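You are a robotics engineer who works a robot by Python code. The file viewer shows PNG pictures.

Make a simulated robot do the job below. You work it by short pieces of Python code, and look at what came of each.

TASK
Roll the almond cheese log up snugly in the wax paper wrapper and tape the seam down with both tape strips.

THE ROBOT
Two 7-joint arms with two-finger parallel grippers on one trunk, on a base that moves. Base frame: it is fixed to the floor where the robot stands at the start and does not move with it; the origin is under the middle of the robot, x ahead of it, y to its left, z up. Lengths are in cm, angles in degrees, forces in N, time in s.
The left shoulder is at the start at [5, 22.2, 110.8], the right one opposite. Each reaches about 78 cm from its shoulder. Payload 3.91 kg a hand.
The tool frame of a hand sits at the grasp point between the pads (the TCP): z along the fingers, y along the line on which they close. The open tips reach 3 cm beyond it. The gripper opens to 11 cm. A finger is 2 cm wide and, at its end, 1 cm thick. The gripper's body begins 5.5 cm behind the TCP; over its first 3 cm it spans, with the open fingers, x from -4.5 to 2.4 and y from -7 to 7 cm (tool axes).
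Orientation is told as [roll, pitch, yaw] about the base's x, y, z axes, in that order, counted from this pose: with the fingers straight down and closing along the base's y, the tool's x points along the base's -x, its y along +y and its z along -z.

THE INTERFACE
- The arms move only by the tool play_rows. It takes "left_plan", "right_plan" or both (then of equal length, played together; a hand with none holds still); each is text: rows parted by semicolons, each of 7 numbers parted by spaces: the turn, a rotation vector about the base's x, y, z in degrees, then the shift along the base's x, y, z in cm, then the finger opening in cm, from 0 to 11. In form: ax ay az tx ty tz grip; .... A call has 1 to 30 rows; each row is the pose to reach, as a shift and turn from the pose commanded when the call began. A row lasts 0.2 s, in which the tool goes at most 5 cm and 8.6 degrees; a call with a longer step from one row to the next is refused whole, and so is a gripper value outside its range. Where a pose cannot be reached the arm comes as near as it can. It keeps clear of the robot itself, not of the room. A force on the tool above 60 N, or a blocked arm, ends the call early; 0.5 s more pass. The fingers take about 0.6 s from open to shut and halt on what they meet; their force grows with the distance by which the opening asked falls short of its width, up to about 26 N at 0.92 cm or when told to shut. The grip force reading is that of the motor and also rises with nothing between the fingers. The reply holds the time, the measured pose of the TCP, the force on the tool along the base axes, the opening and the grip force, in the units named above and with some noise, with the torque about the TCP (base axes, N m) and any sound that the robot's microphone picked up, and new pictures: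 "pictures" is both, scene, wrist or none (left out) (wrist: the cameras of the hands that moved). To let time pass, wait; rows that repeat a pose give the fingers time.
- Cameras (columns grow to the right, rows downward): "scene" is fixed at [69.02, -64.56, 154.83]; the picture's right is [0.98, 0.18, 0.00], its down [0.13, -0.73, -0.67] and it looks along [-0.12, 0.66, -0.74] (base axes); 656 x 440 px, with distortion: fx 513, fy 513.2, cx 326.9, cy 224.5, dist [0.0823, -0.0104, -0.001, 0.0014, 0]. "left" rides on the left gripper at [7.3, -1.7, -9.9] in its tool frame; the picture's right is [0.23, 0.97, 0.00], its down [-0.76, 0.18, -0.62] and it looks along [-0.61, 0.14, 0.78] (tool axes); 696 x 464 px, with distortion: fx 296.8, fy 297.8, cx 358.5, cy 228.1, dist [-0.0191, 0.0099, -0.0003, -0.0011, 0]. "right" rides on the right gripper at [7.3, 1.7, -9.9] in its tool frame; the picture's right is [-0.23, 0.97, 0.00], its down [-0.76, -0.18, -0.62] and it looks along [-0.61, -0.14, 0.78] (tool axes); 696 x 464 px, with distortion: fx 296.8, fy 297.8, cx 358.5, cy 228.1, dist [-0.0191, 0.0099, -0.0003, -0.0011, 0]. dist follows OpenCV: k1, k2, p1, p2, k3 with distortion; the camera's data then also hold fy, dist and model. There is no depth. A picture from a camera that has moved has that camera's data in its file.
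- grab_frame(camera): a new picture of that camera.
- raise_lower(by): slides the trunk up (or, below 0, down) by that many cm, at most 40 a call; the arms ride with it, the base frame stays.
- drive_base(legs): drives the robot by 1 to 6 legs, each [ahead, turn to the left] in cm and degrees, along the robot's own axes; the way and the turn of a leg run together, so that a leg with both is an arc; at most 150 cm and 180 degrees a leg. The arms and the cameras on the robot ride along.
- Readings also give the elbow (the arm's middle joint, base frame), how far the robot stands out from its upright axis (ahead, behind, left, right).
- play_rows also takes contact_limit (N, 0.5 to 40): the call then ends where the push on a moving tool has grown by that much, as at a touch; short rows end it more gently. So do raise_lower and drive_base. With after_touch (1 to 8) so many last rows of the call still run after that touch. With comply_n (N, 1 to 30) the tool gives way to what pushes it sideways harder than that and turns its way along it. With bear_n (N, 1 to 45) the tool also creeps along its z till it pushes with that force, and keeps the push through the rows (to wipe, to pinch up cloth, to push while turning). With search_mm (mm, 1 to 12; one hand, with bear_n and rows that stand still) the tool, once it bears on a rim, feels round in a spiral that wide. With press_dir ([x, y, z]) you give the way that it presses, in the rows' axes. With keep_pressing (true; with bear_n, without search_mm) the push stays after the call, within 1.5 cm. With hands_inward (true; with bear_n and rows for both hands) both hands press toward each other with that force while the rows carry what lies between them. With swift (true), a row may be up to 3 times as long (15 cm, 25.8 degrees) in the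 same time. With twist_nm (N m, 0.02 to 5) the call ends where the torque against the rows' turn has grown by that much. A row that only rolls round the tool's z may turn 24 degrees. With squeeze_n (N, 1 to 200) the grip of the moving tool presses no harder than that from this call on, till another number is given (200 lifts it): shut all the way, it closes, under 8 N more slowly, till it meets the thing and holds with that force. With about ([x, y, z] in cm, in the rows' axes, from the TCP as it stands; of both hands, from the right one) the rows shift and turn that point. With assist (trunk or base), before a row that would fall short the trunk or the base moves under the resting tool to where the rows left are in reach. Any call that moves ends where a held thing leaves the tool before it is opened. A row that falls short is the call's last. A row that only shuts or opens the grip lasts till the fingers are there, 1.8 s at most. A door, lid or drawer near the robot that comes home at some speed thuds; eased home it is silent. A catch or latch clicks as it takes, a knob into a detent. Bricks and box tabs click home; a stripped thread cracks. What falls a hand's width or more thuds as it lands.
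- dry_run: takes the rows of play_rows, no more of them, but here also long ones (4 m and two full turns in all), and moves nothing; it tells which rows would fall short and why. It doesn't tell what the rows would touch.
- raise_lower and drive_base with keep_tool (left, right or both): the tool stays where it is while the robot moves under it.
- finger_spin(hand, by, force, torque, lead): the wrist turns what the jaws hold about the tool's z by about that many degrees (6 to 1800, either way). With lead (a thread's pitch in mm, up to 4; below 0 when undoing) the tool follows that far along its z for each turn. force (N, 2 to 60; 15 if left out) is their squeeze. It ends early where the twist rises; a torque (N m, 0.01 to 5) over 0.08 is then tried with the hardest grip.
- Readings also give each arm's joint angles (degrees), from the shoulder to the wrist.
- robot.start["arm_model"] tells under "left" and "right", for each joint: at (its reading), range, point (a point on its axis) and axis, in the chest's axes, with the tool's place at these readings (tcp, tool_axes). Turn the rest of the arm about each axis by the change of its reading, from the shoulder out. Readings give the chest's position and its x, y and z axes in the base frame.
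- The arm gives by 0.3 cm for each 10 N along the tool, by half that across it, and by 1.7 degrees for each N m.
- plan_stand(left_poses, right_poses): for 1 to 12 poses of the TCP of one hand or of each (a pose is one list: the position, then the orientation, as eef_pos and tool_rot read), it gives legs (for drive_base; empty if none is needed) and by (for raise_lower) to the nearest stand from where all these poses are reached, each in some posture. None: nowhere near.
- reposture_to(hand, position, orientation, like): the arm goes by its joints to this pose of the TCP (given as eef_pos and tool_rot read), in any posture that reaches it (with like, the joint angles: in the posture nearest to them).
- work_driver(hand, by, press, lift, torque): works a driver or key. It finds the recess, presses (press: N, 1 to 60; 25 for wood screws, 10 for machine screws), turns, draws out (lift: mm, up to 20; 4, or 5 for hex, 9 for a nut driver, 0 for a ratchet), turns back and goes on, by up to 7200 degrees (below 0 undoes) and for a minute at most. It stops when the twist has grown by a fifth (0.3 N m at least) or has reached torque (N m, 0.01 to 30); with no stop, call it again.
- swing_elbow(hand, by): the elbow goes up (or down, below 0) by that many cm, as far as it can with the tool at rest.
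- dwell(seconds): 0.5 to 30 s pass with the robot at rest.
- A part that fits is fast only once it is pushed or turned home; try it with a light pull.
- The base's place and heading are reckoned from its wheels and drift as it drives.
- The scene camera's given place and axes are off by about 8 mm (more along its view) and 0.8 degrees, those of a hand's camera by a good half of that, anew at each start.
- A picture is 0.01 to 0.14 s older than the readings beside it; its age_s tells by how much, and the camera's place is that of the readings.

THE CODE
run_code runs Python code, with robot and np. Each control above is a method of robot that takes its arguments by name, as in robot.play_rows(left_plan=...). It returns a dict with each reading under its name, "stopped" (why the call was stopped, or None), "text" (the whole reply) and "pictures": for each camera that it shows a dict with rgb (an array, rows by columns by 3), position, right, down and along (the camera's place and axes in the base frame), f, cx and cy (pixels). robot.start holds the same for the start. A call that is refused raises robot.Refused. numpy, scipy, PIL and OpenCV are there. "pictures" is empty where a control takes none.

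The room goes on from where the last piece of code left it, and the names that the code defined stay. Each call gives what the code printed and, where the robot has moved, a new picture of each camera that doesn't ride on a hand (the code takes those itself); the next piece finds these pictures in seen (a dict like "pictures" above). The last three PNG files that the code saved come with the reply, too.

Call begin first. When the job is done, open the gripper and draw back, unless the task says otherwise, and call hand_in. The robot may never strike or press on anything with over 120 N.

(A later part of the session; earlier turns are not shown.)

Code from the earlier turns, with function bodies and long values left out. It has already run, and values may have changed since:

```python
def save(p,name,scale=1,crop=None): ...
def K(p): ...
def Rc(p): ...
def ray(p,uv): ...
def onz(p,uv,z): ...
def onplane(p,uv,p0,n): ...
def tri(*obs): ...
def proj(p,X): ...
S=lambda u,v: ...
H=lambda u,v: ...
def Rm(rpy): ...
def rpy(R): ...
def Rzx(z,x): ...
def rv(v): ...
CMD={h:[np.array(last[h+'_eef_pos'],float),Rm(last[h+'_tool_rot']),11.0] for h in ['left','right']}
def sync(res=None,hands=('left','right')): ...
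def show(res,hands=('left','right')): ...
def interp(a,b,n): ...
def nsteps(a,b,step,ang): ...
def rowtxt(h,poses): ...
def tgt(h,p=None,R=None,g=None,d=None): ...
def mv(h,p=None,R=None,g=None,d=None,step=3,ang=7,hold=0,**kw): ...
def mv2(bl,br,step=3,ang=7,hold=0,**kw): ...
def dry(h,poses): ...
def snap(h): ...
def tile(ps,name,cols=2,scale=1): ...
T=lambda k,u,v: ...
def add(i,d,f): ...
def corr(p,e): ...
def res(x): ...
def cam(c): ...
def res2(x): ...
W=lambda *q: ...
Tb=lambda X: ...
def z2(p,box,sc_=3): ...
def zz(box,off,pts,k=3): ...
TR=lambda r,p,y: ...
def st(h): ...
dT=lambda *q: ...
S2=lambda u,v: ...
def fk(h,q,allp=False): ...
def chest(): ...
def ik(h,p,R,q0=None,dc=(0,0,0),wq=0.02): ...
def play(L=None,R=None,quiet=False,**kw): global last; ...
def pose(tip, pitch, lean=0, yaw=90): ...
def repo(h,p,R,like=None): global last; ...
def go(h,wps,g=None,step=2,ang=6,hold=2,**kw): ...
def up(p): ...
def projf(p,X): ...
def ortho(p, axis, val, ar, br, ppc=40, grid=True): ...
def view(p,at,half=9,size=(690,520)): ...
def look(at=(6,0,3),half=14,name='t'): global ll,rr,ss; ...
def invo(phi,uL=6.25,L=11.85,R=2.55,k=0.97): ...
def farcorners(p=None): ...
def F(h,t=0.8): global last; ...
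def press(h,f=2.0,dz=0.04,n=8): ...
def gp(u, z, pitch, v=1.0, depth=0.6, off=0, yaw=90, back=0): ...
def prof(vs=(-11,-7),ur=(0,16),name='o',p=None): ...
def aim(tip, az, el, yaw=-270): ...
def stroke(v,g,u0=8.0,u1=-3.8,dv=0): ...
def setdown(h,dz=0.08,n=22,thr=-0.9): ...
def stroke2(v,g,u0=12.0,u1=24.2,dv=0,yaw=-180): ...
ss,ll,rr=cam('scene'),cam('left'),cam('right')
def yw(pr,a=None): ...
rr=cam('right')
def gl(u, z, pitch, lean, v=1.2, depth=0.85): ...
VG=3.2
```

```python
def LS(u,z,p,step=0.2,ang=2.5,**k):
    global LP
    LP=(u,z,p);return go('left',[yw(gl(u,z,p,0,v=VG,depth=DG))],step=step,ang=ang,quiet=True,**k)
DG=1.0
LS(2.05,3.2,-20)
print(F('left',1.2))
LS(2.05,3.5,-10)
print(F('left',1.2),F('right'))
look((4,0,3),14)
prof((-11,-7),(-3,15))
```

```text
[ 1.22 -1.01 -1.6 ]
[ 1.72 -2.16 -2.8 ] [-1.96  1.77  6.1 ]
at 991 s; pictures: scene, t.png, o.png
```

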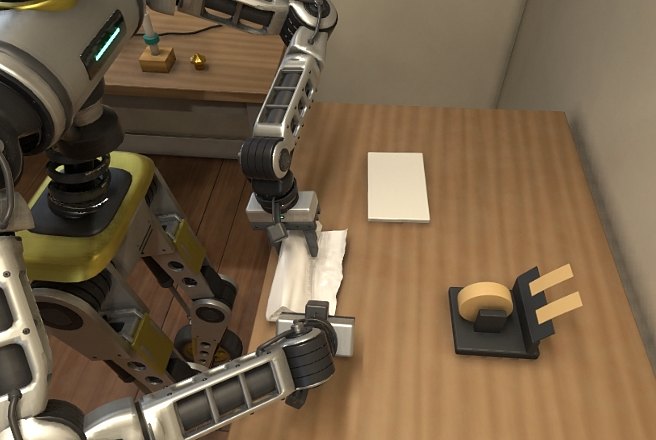

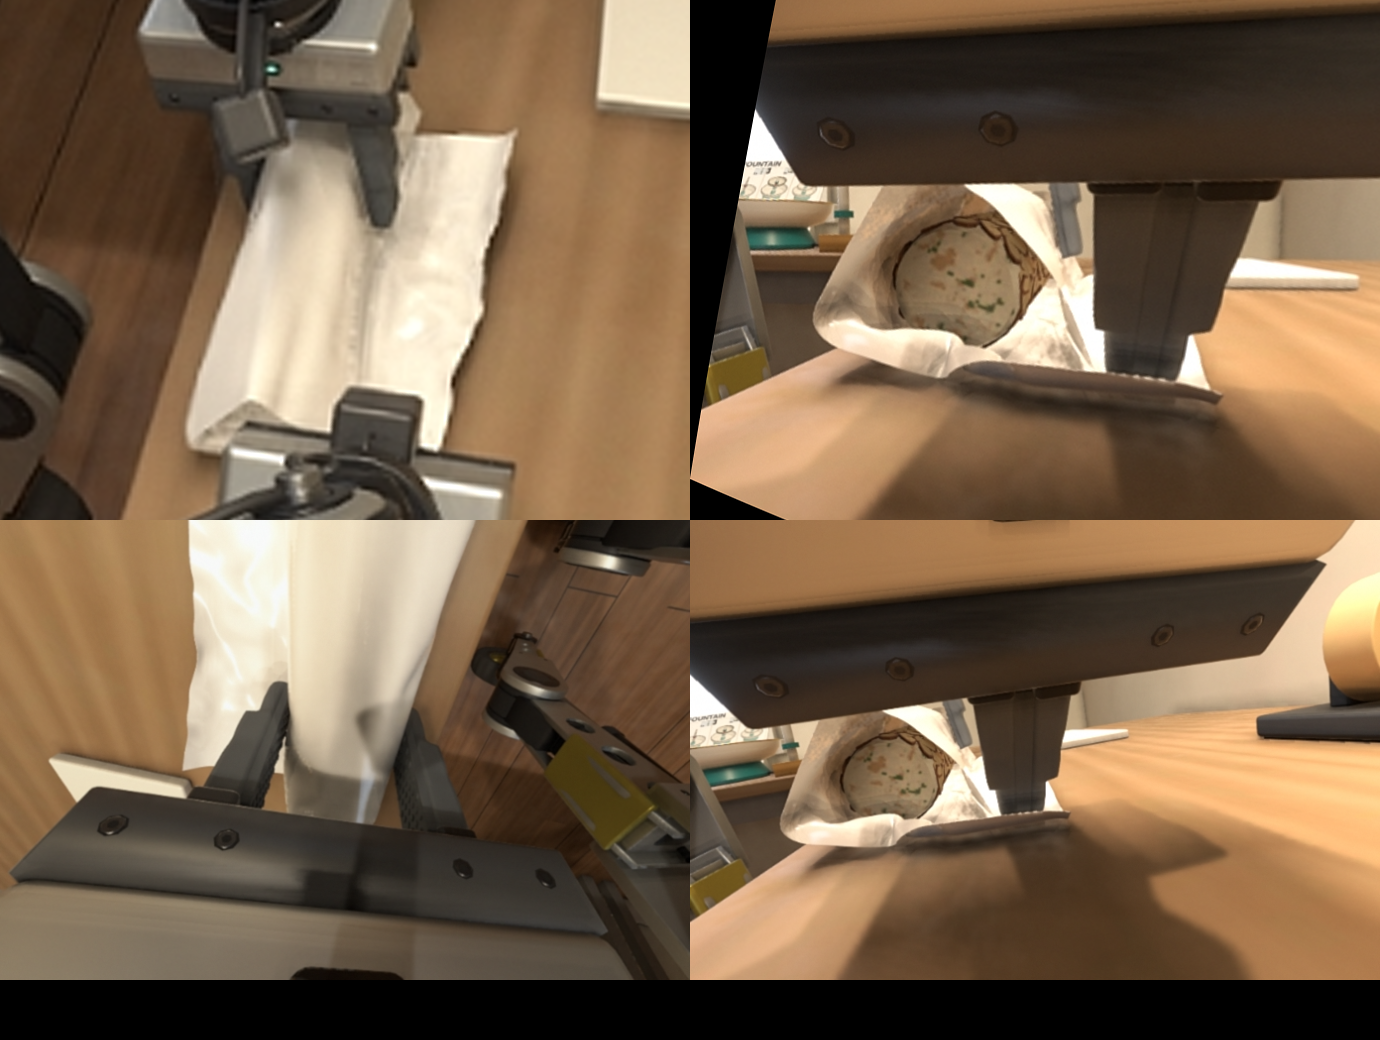

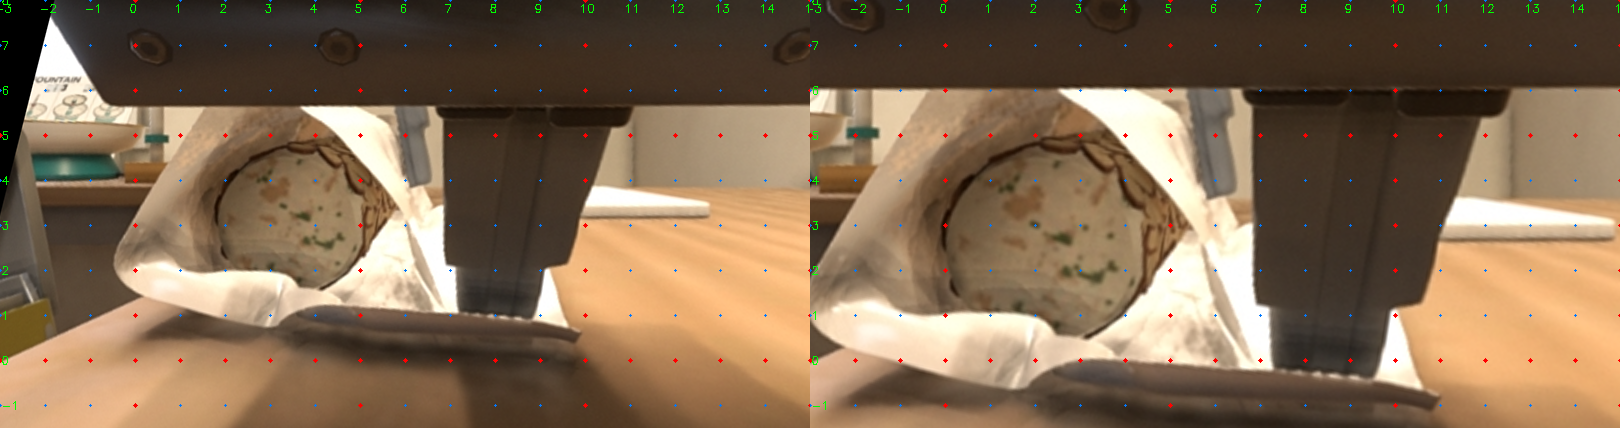

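```python
LS(2.3,2.6,-14)
print(F('left',1.0),F('right'))
mv('right',d=dT(0.5,-0.6,1.2),step=0.2,quiet=True)
go('right',[pose((9.5,-13,5),0,-45,-270),pose((5,-17,8),0,-50,-270)],step=1.0)
def G(h,u,z,pitch,depth=0.7,off=0,v=None,lean=None,back=0):
    v=VH[h] if v is None else v;lean=LN[h] if lean is None else lean
    p,R=pose((0,0,0),pitch,lean,90 if h=='left' else -270)
    a=np.radians(pitch)
    tip=W((u+off*np.cos(a),v,z-off*np.sin(a)))+R[:,2]*(depth-back)
    return yw((tip-3*R[:,2],R))
VH={'left':5.0,'right':-3.4};LN={'left':27,'right':-30}
for h in ['left','right']:
    print(h);dry(h,[list(G(h,u,z,p))+[CMD[h][2]] for u,z,p in [(2.3,6,-10),(2.3,2.55,-23),(3.5,3.5,10),(4.5,4.5,30),(5,4.5,45),(7,2.55,27),(7,2.55,-23),(10,2.55,27),(13,2.55,27)]])
look((4,0,3),14)
prof((-11,-7),(-3,15))
```

```text
[-0.61 -0.15  0.8 ] [-0.8   1.17  5.4 ]
right tcp [  5.08 -19.31  10.03] tip [  5.08 -17.02   8.09] rpy [  0.1 -49.8  89.9] F [-1.31 -0.09 -0.1 ] gap 0.0 gf 20.5 q [10.0, 61.8, -30.0, 104.7, -72.4, 63.7, 101.0]
left
every row is in reach
right
every row is in reach
at 1000 s; pictures: scene, t.png, o.png
```

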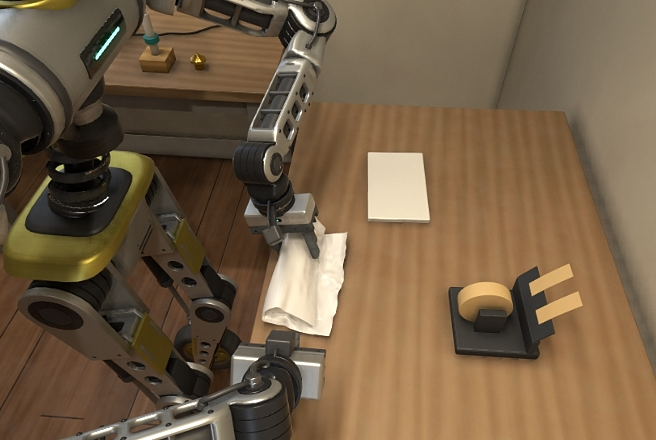

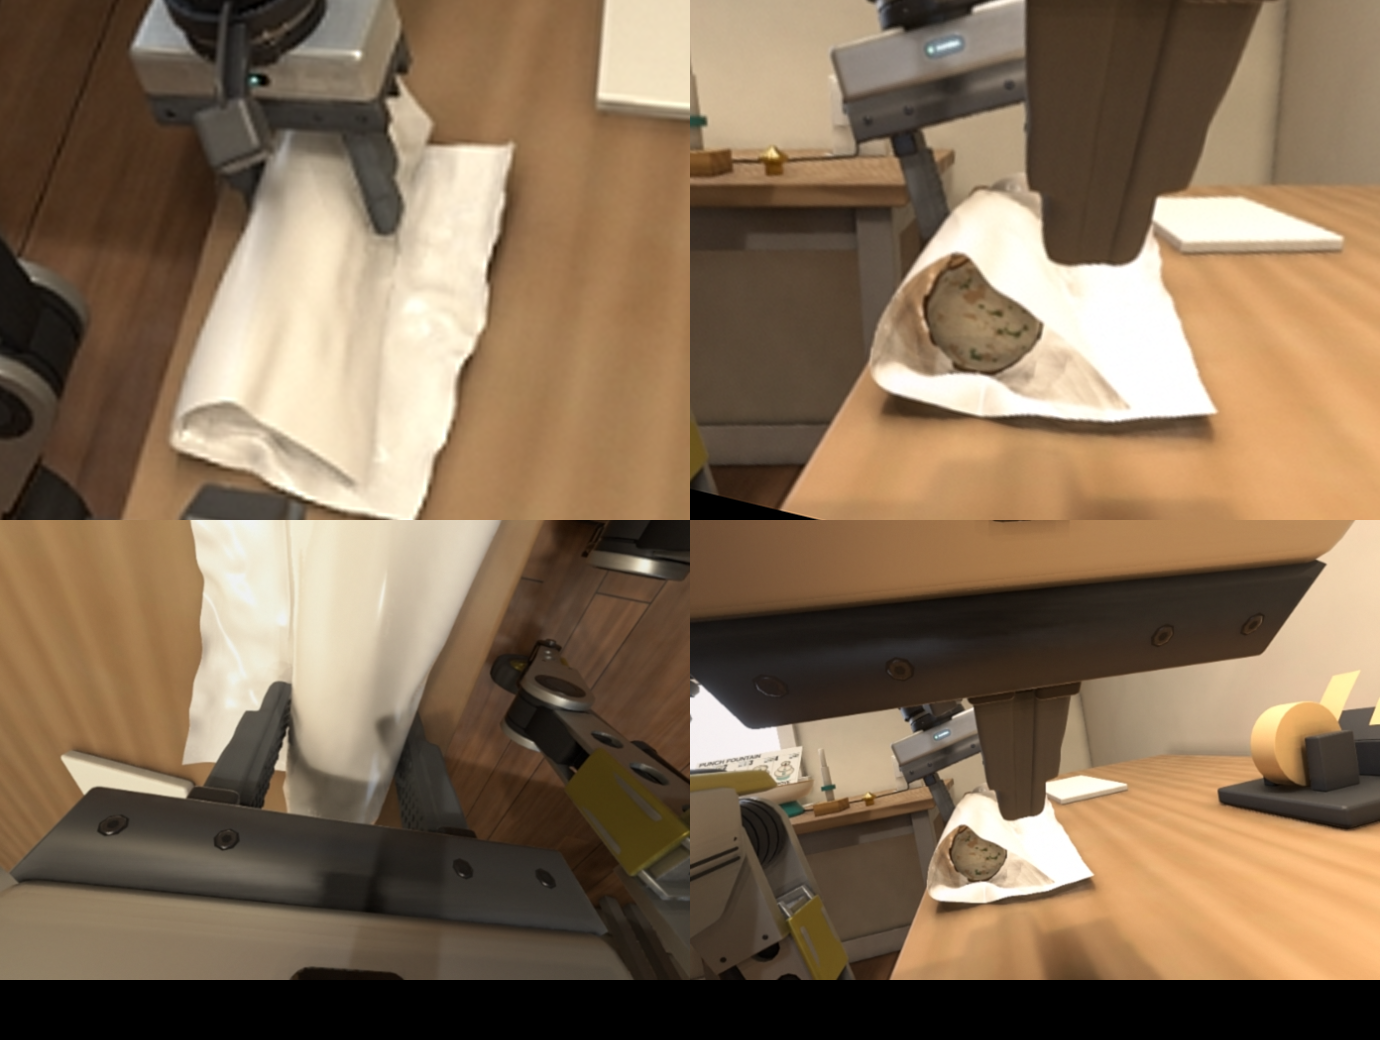

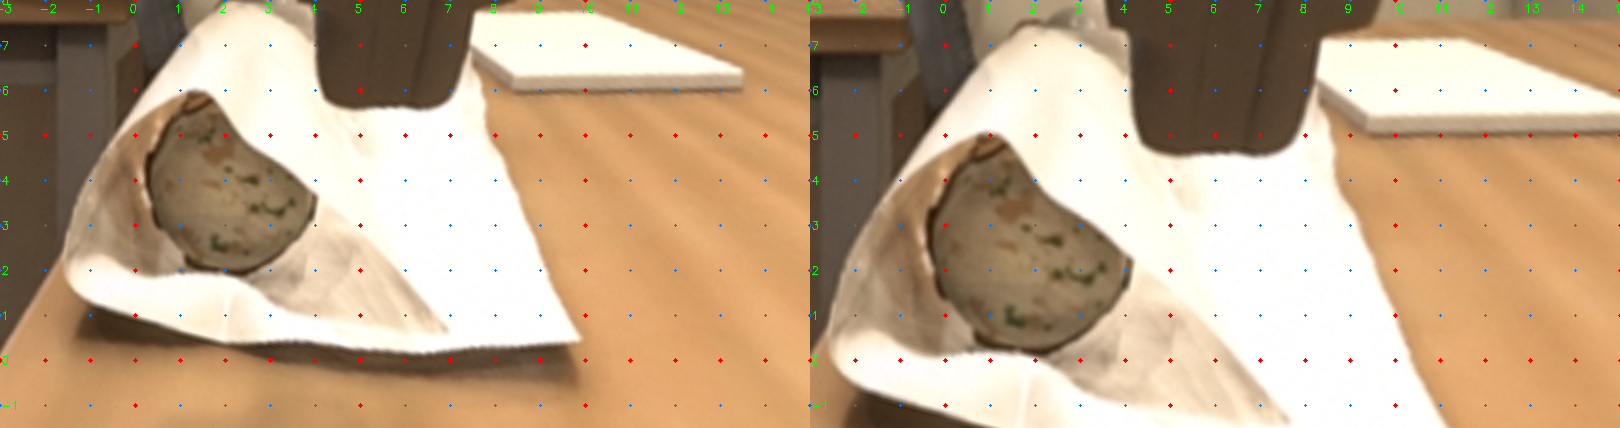

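```python
VH={'left':5.0,'right':-3.4};LN={'left':20,'right':-22}
mv('left',g=6.2,hold=4,squeeze_n=200,quiet=True)
go('left',[G('left',2.3,2.55,-15,depth=0.2,v=3.2,lean=0),G('left',2.3,2.55,-19,depth=0.1)],step=0.4,ang=4)
mv('right',g=7.0,hold=4,squeeze_n=200,quiet=True)
go('right',[pose((3.5,-13,10),-8,-40,-270),G('right',2.2,2.55,-19,depth=-5.0)],step=1.2,ang=5)
look((4,0,3),14)
prof((-11,-7),(-3,15))
```

```text
left tcp [1.88 6.27 5.06] tip [2.71 5.17 2.39] rpy [-19.8  19.1  79.4] F [-0.53 -0.36  0.5 ] gap 6.22 gf 0.2 q [64.9, 35.5, -109.4, 122.1, -148.8, 55.9, 7.9]
right tcp [-0.71 -5.91  9.59] tip [ 0.29 -4.86  6.96] rpy [-20.6 -20.6  93.5] F [0.52 0.26 0.1 ] gap 7.04 gf 0.0 q [12.3, 41.7, -51.5, 137.1, -153.3, 78.8, 156.8]
at 1009 s; pictures: scene, t.png, o.png
```

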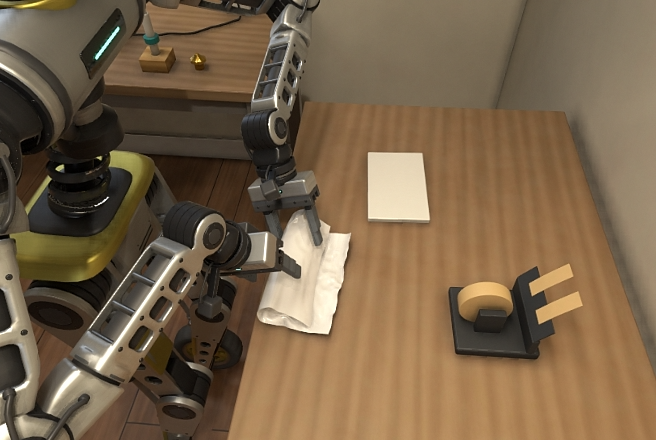

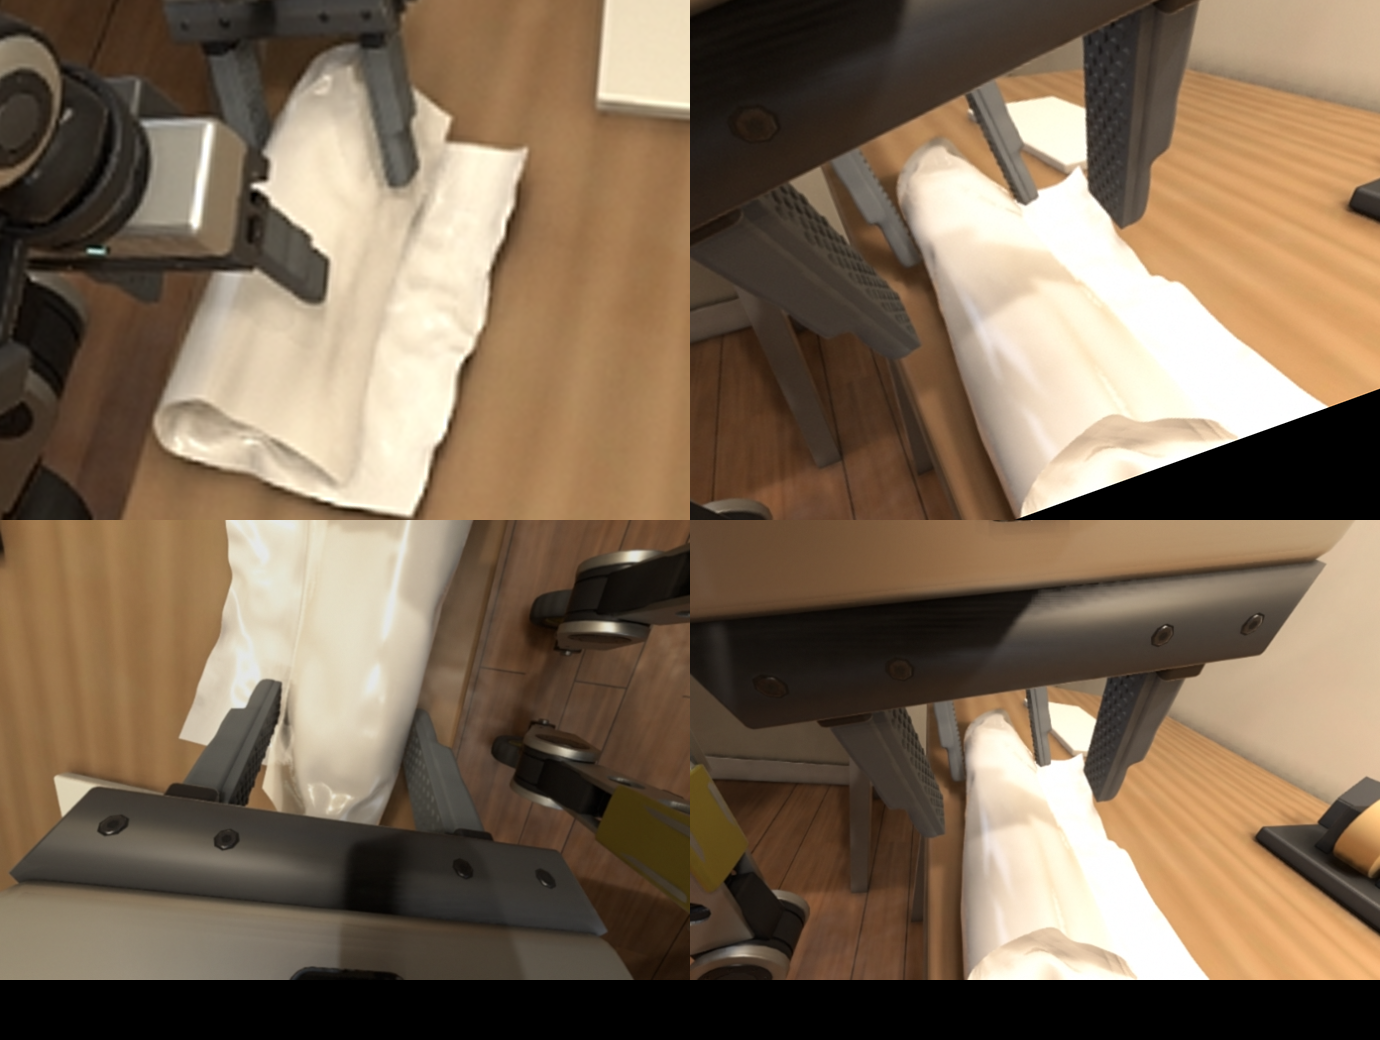

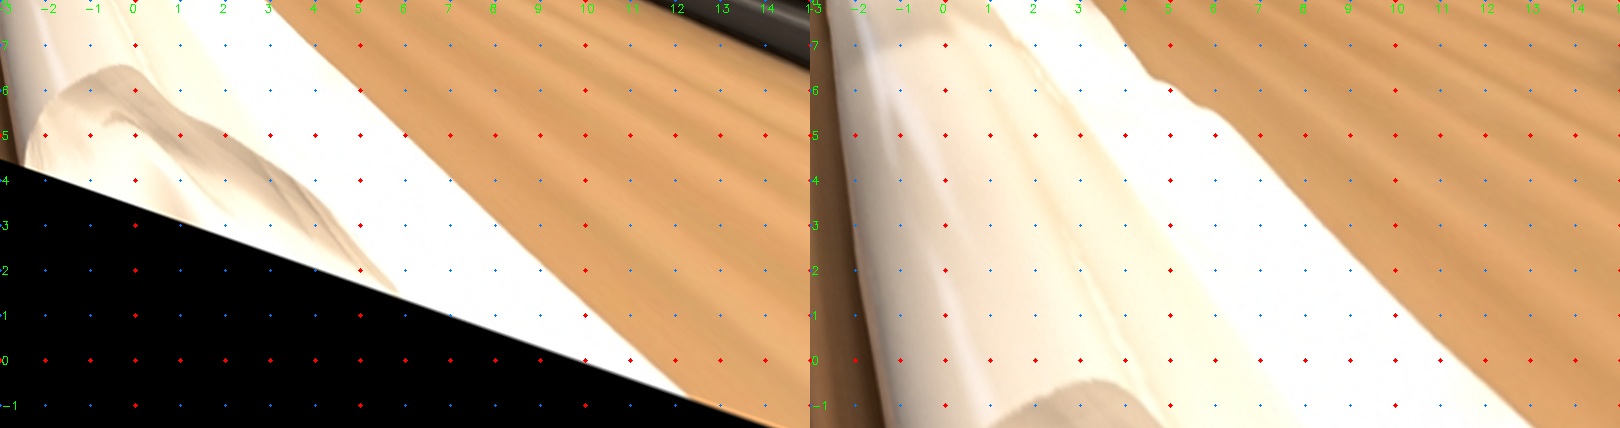

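```python
mv('right',g=7.8,hold=3,squeeze_n=200,quiet=True)
go('right',[G('right',2.25,2.55,-19,depth=0.1)],step=0.6)
def both(fL,fR,step=0.25,ang=2.5,hold=2,**kw):
    # fL,fR: lists of [p,R,g] waypoints of equal length
    cl,cr=CMD['left'],CMD['right'];A=[];B=[]
    for a,b in zip(fL,fR):
        a=list(a);b=list(b)
        if len(a)==2:a.append(cl[2])
        if len(b)==2:b.append(cr[2])
        n=max(nsteps(cl,a,step,ang),nsteps(cr,b,step,ang))
        A+=interp(cl,a,n);B+=interp(cr,b,n);cl,cr=a,b
    return play(L=A+[cl]*hold,R=B+[cr]*hold,**kw)
rows=[[CMD['right'][0],CMD['right'][1],g] for g in np.linspace(7.4,5.8,5)]
play(R=rows+[rows[-1]]*3,squeeze_n=200)
look((4,0,3),14)
```

```text
right tcp [ 0.9  -4.12  5.11] tip [ 1.89 -3.06  2.48] rpy [-20.5 -20.8  93.6] F [ 0.69 -0.16 -0.6 ] gap 7.85 gf 0.0 q [12.4, 37.2, -55.2, 126.8, -157.2, 72.5, 154.8]
right tcp [ 1.1  -4.08  5.13] tip [ 2.09 -3.02  2.5 ] rpy [-20.6 -20.7  93.5] F [-0.03 -0.4   0.5 ] gap 5.75 gf 0.1 q [12.5, 37.1, -55.2, 126.6, -157.0, 72.5, 154.7]
at 1014 s; pictures: scene, t.png
```

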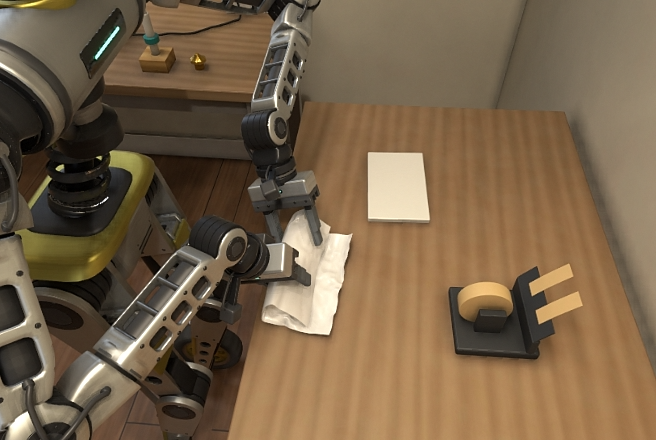

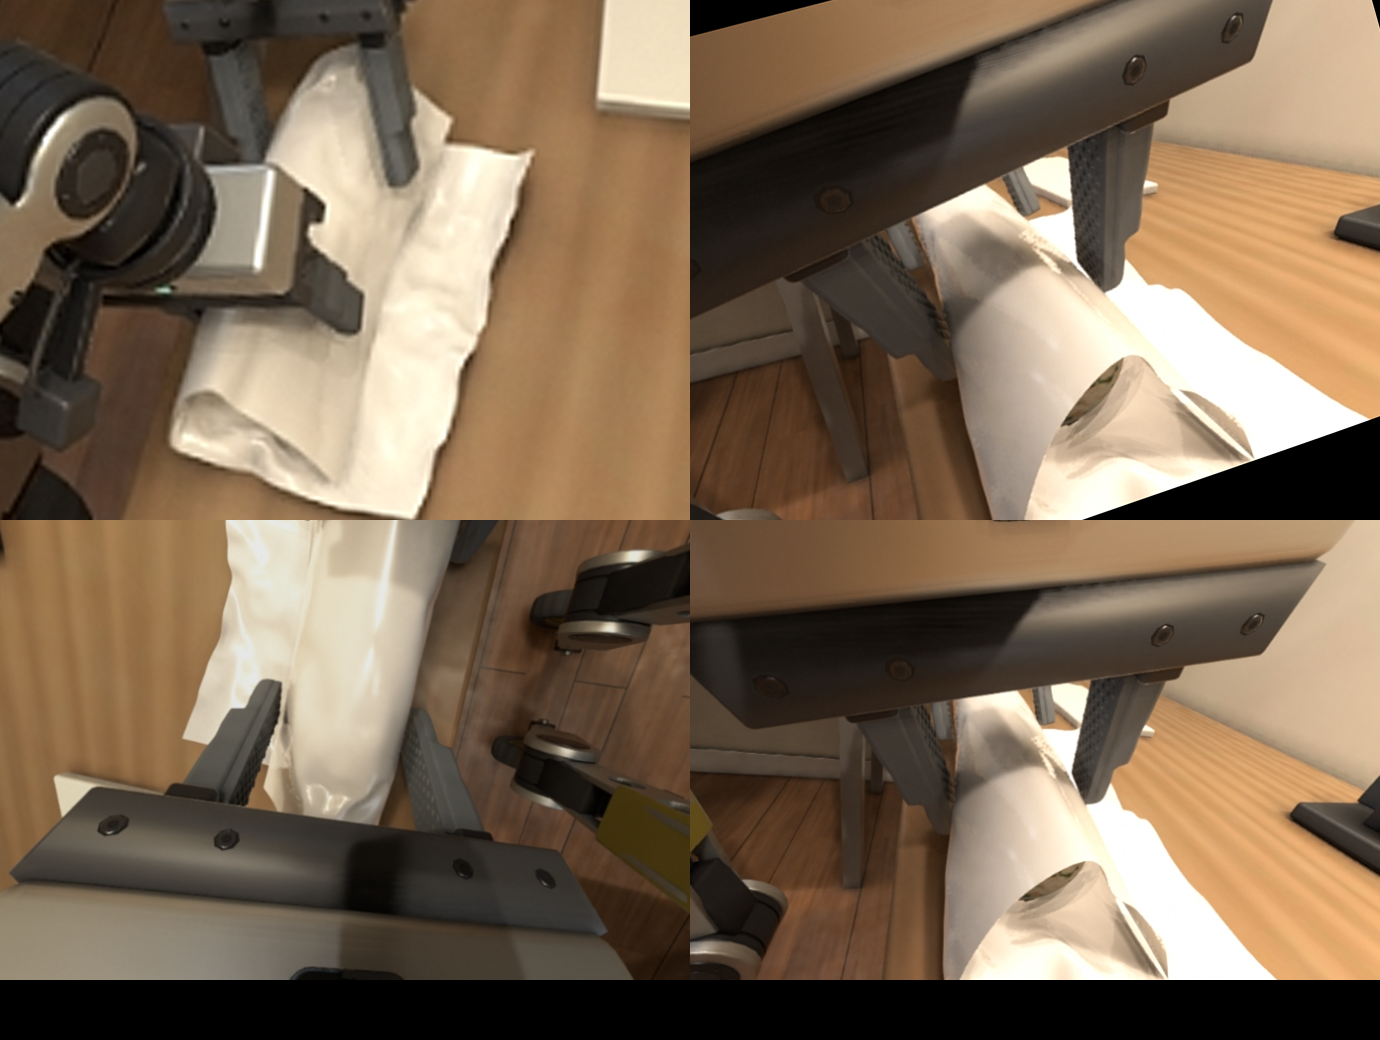

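```python
def B2(u,z,p,depth=0.8,gL=None,gR=None,**k):
    global BP
    BP=(u,z,p)
    a=list(G('left',u,z,p,depth))+[CMD['left'][2] if gL is None else gL];b=list(G('right',u,z,p,depth))+[CMD['right'][2] if gR is None else gR]
    return both([a],[b],**k)
mv('left',g=5.7,hold=3,squeeze_n=200,quiet=True)
B2(2.3,2.55,-19,0.85)
print(F('left'),F('right'))
play(L=[[CMD['left'][0],CMD['left'][1],0]]*8,R=[[CMD['right'][0],CMD['right'][1],0]]*8,squeeze_n=9)
print(F('left'),F('right'))
look((4,0,3),14)
```

```text
left tcp [2.2  6.08 4.41] tip [3.03 4.99 1.74] rpy [-19.9  18.9  79.3] F [-0.91 -0.12 -0.7 ] gap 5.71 gf 0.1 q [65.0, 34.5, -110.4, 120.4, -149.2, 54.8, 8.5]
right tcp [ 1.34 -3.86  4.52] tip [ 2.34 -2.8   1.89] rpy [-20.6 -20.7  93.5] F [0.03 0.3  0.1 ] gap 5.75 gf 0.1 q [12.5, 36.4, -55.5, 125.0, -157.5, 71.5, 154.2]
[ 0.25  0.58 -0.8 ] [-0.29  0.13 -0.1 ]
left tcp [2.19 6.09 4.4 ] tip [3.02 5.   1.73] rpy [-19.9  18.9  79.4] F [-0.59  0.15  0.3 ] gap 5.13 gf 8.0 q [65.0, 34.5, -110.4, 120.4, -149.2, 54.8, 8.5]
right tcp [ 1.33 -3.86  4.53] tip [ 2.33 -2.8   1.9 ] rpy [-20.6 -20.7  93.5] F [-0.69  0.16  0.3 ] gap 5.15 gf 7.8 q [12.5, 36.4, -55.5, 125.0, -157.5, 71.5, 154.2]
[-0.75 -0.54  0.4 ] [-0.24  0.72 -1.1 ]
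at 1022 s; pictures: scene, t.png
```

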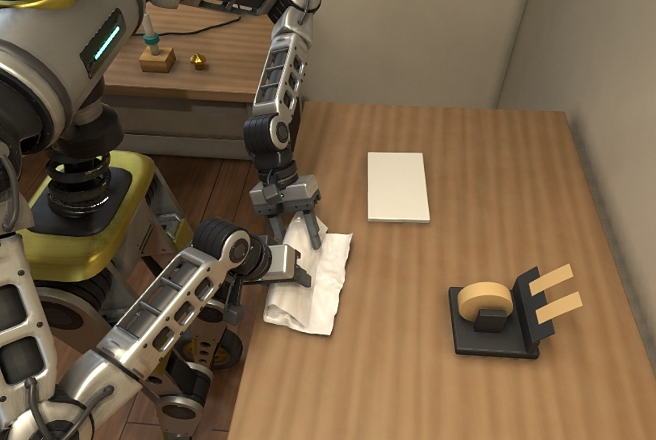

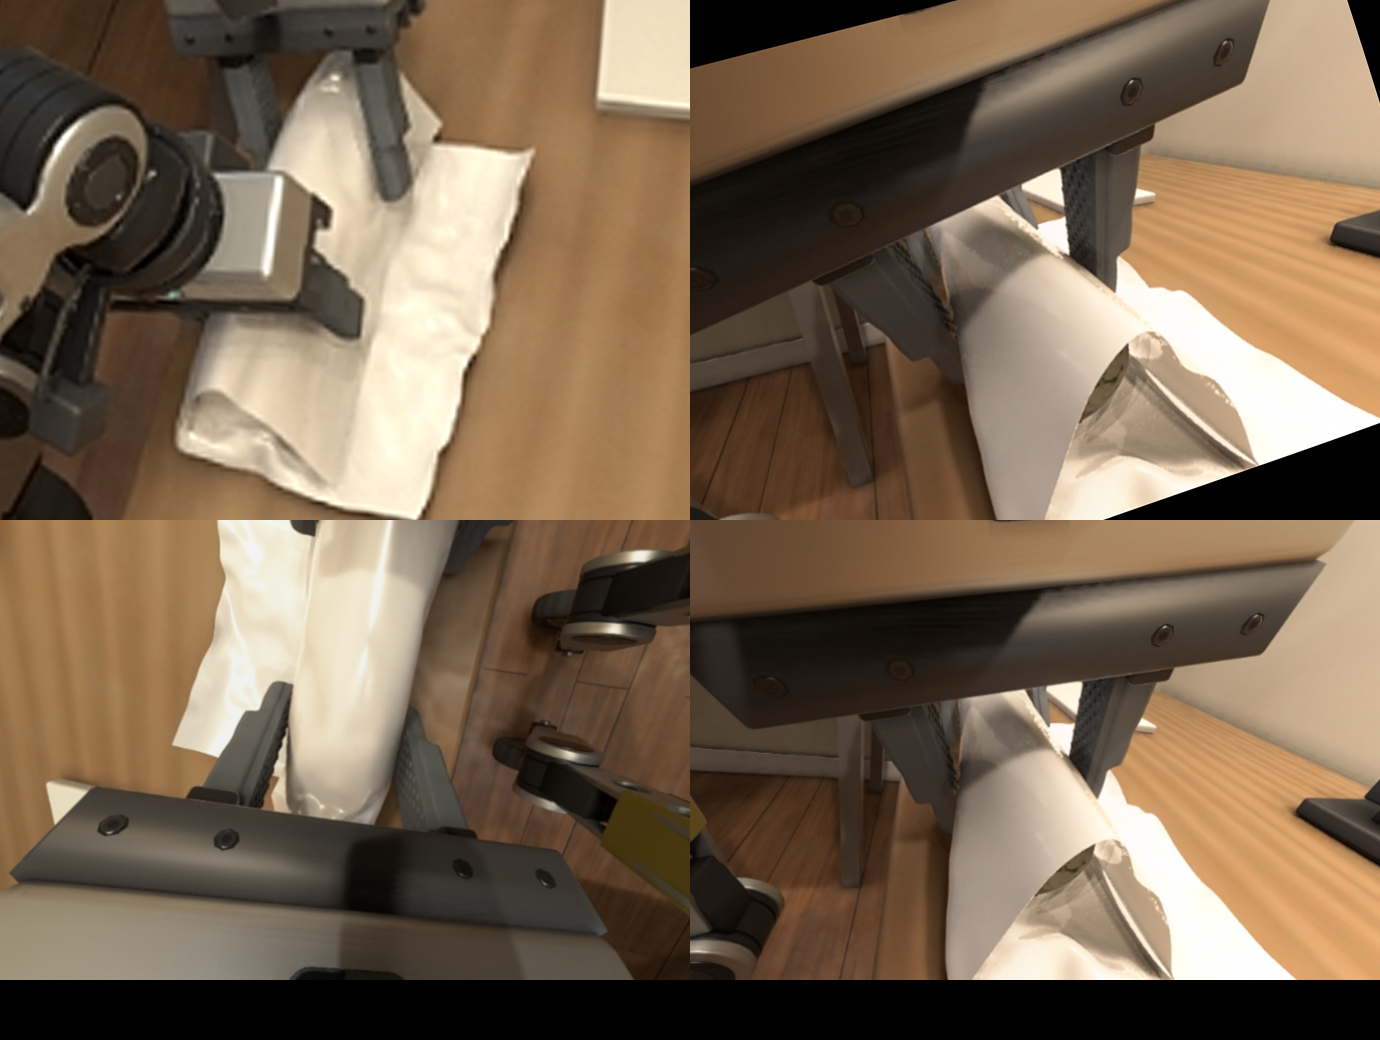

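```python
B2(2.6,3.5,-12,0.85,hold=0,quiet=True)
B2(3.6,4.5,10,0.85,hold=0,quiet=True)
B2(4.6,5.0,30,0.85)
look((5,0,3),14)
prof((-11,-7),(-3,15))
```

```text
left tcp [6.05 5.76 6.6 ] tip [4.56 4.83 4.17] rpy [31.9 17.3 96.2] F [-0.97  0.38 -1.4 ] gap 5.07 gf 8.3 q [70.4, 22.7, -100.3, 80.6, -67.7, 71.6, -39.1]
right tcp [ 5.32 -4.16  6.75] tip [ 4.03 -2.93  4.34] rpy [ 31.7 -19.1  74.6] F [ 0.68 -0.26 -2.3 ] gap 5.06 gf 7.8 q [33.1, 23.5, -46.1, 90.0, -104.1, 99.3, 147.2]
at 1028 s; pictures: scene, t.png, o.png
```

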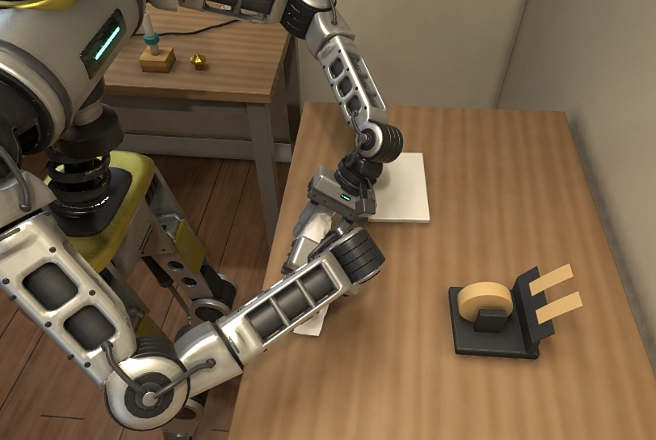

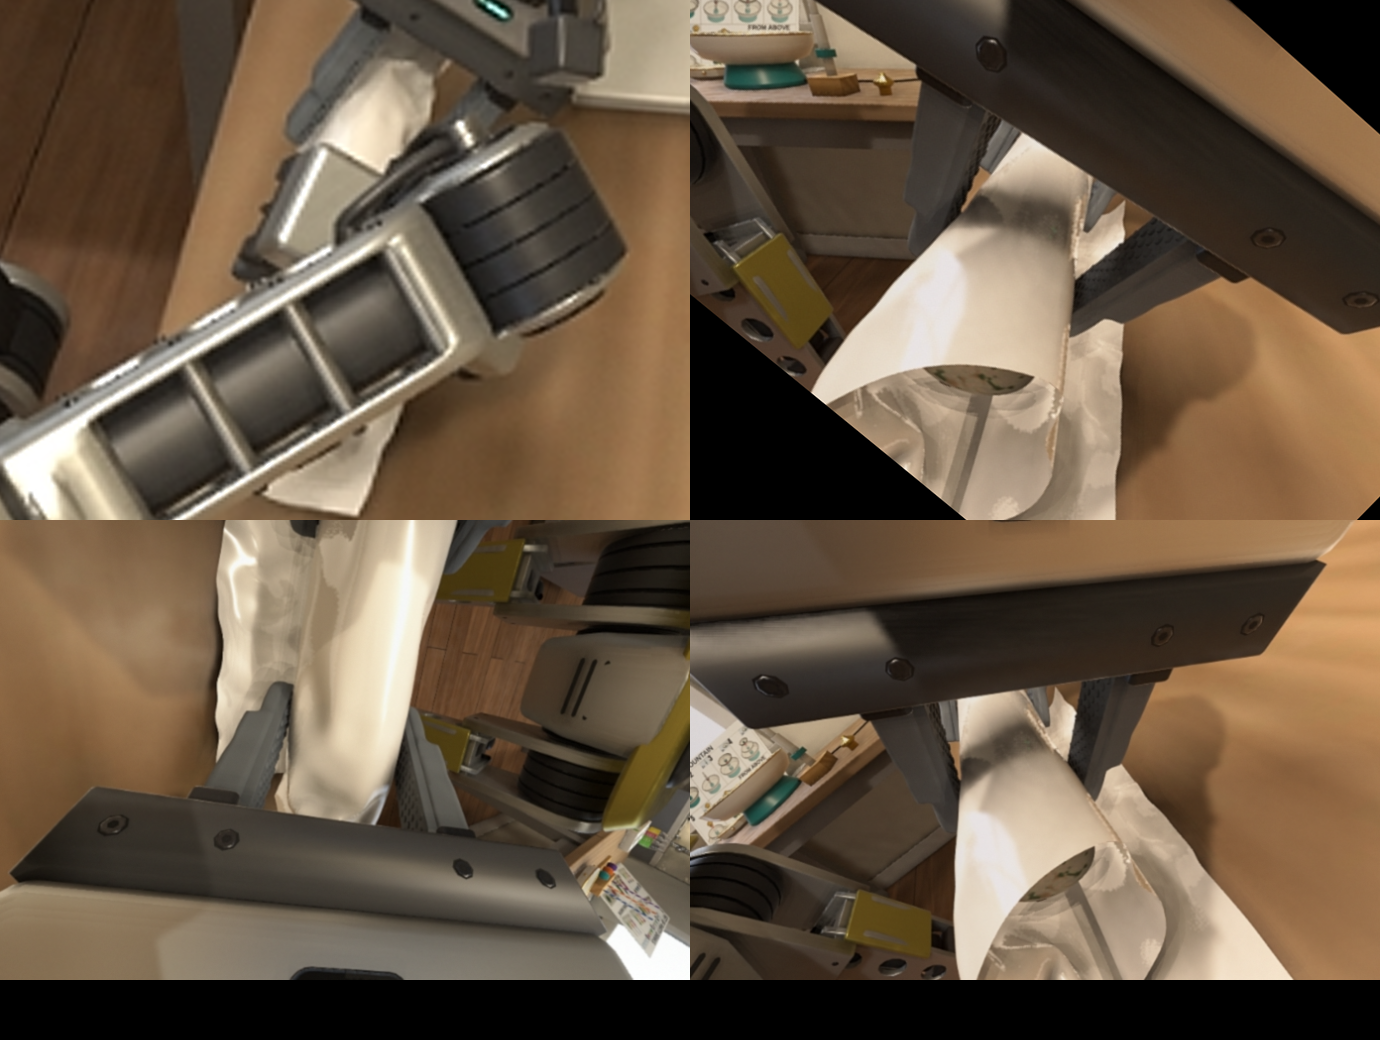

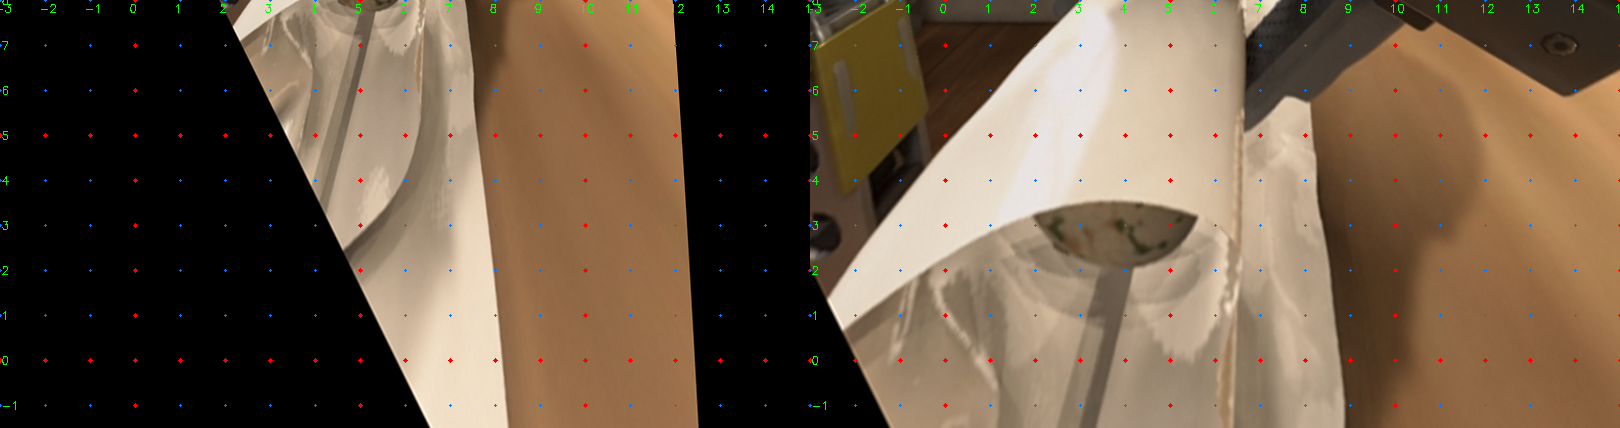

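```python
B2(3.5,3.9,30,0.85)
look((5,0,3),14)
tile([view(rr,(3.5,-8,2.5),6.5,(900,800)),view(ll,(4.5,1,2),9,(900,800))],'a')
```

```text
left tcp [4.95 6.03 5.48] tip [3.45 5.11 3.05] rpy [32.  17.2 96.2] F [-0.39  0.13 -0.7 ] gap 5.07 gf 8.4 q [69.2, 23.4, -101.1, 82.3, -69.0, 69.7, -38.4]
right tcp [ 4.22 -4.07  5.58] tip [ 2.92 -2.85  3.17] rpy [ 31.7 -19.1  74.6] F [ 0.18  0.89 -1.  ] gap 5.06 gf 7.7 q [31.1, 24.2, -46.8, 91.2, -105.0, 97.8, 147.0]
at 1030 s; pictures: scene, t.png, a.png
```

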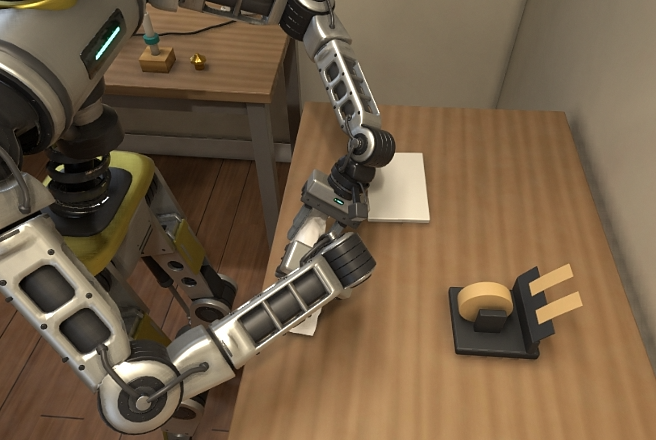

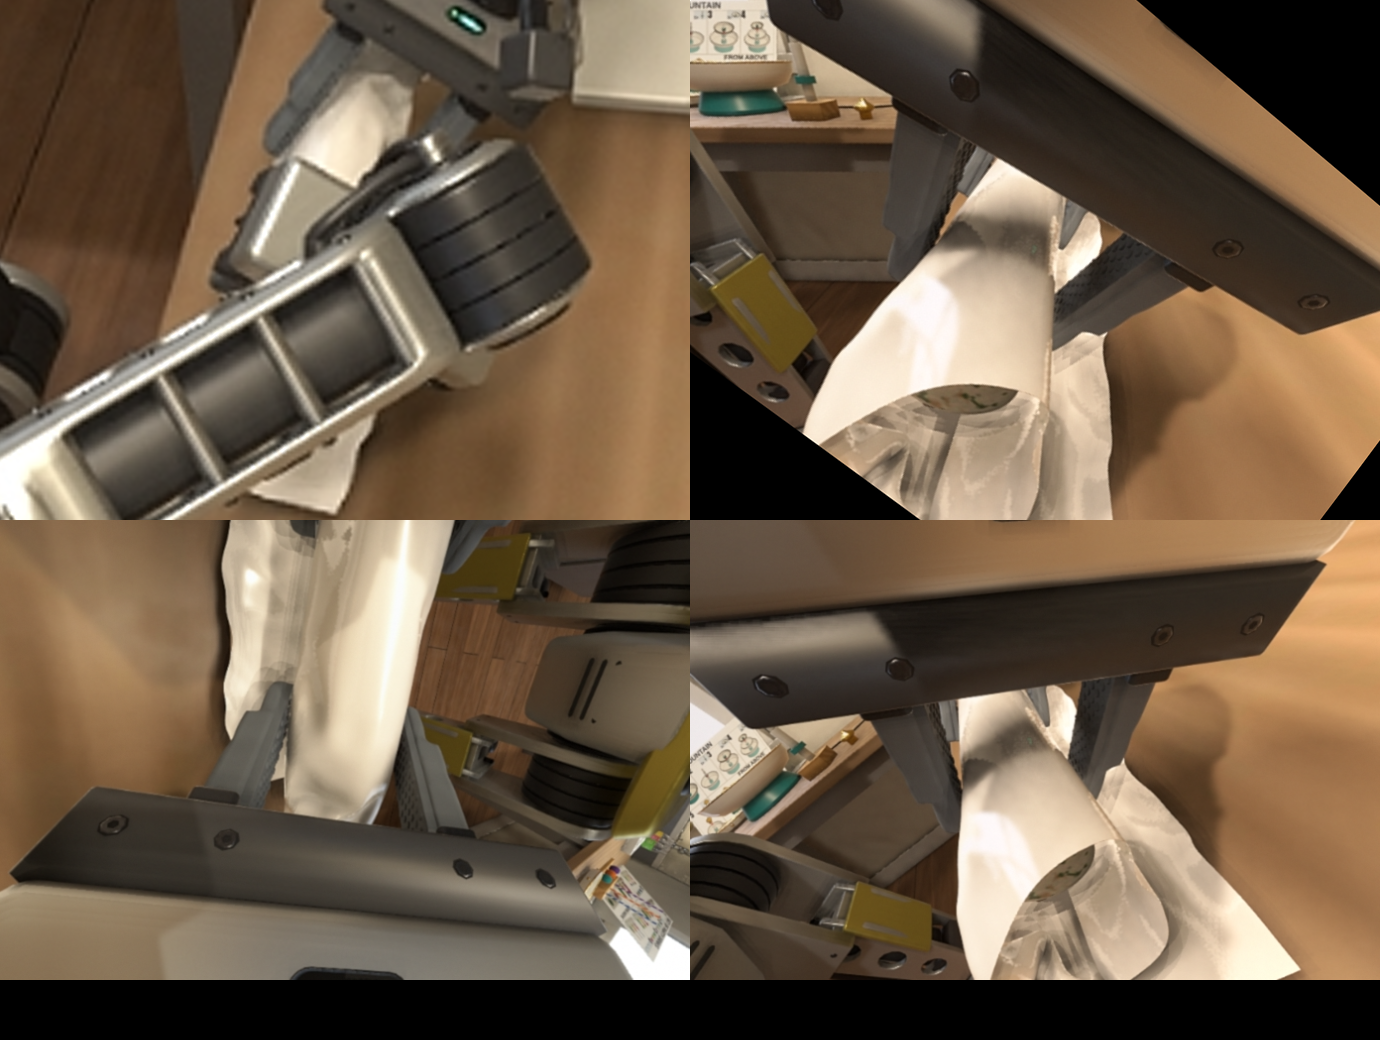

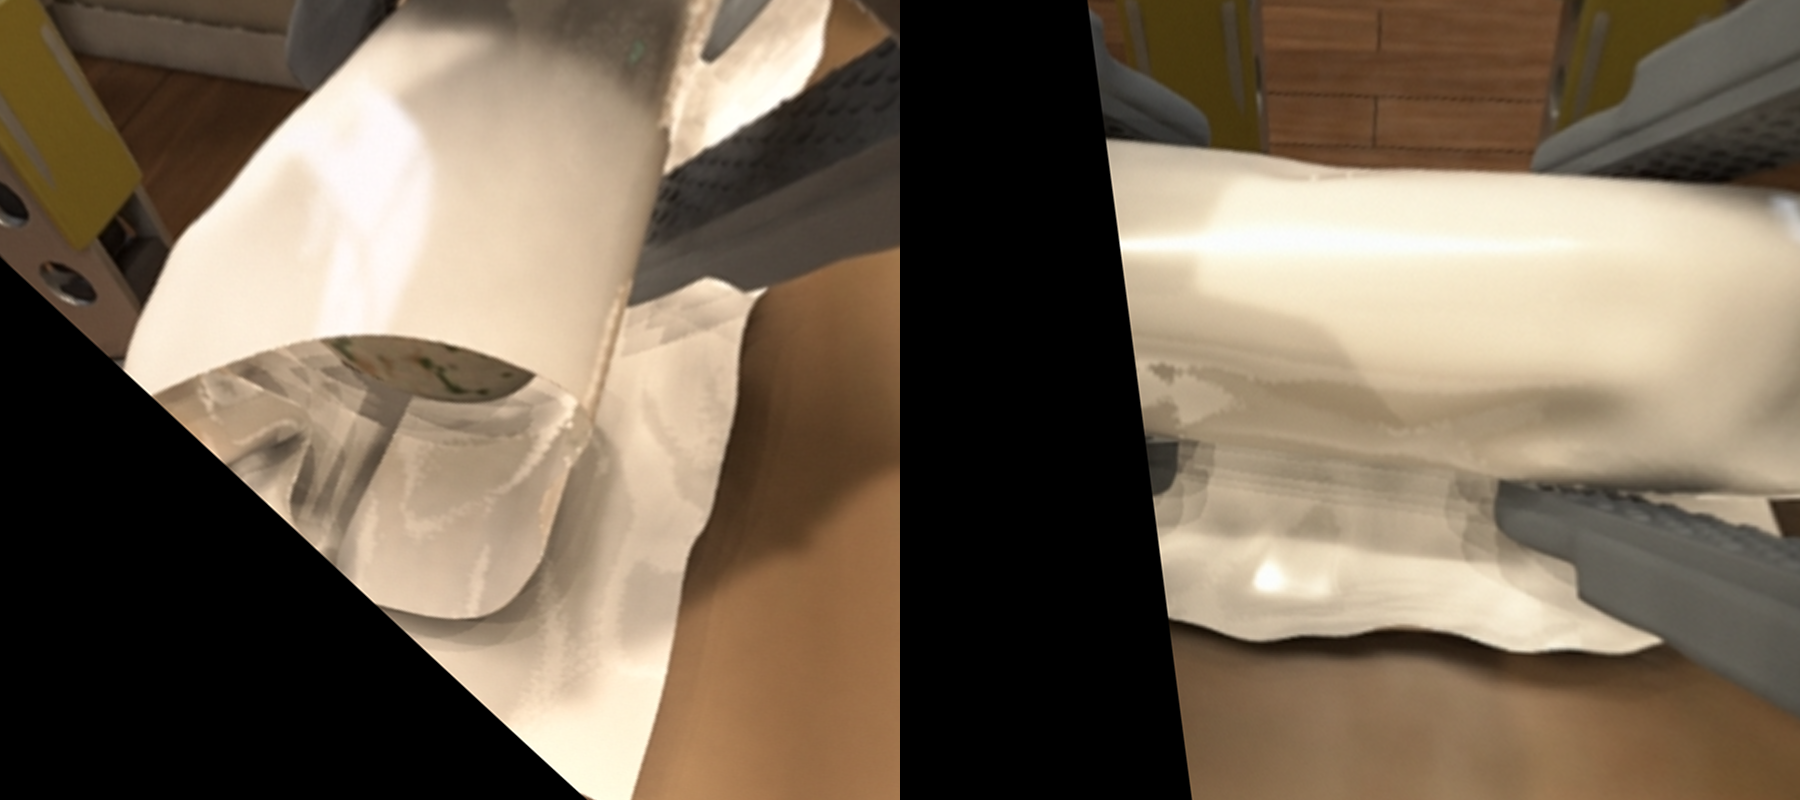

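```python
B2(3.0,3.1,30,0.85,quiet=True)
print(F('left'),F('right'))
B2(2.8,2.75,28,0.85,quiet=True)
print(F('left'),F('right'))
B2(2.8,2.6,27,0.85)
print(F('left'),F('right'))
look((4,0,3),14)
tile([view(rr,(3.0,-8,2.5),6.5,(900,800)),view(ll,(4.0,1,2),9,(900,800))],'a')
```

```text
[ 0.6  -1.16 -1.  ] [ 0.07  2.   -1.1 ]
[-1.34 -0.39  1.4 ] [1.97 0.73 2.5 ]
left tcp [4.14 5.79 4.46] tip [2.77 4.86 1.96] rpy [28.8 17.8 95.3] F [-0.21 -0.08  3.3 ] gap 5.04 gf 7.6 q [68.6, 24.7, -102.4, 85.9, -72.9, 65.5, -36.6]
right tcp [ 3.4  -4.    4.62] tip [ 2.22 -2.78  2.14] rpy [ 28.8 -19.7  75.4] F [-0.22  0.92  5.4 ] gap 5.04 gf 7.1 q [29.1, 25.4, -47.5, 93.8, -107.5, 94.9, 146.8]
[0.2  1.19 2.4 ] [-0.08  0.21  5.1 ]
at 1038 s; pictures: scene, t.png, a.png
```

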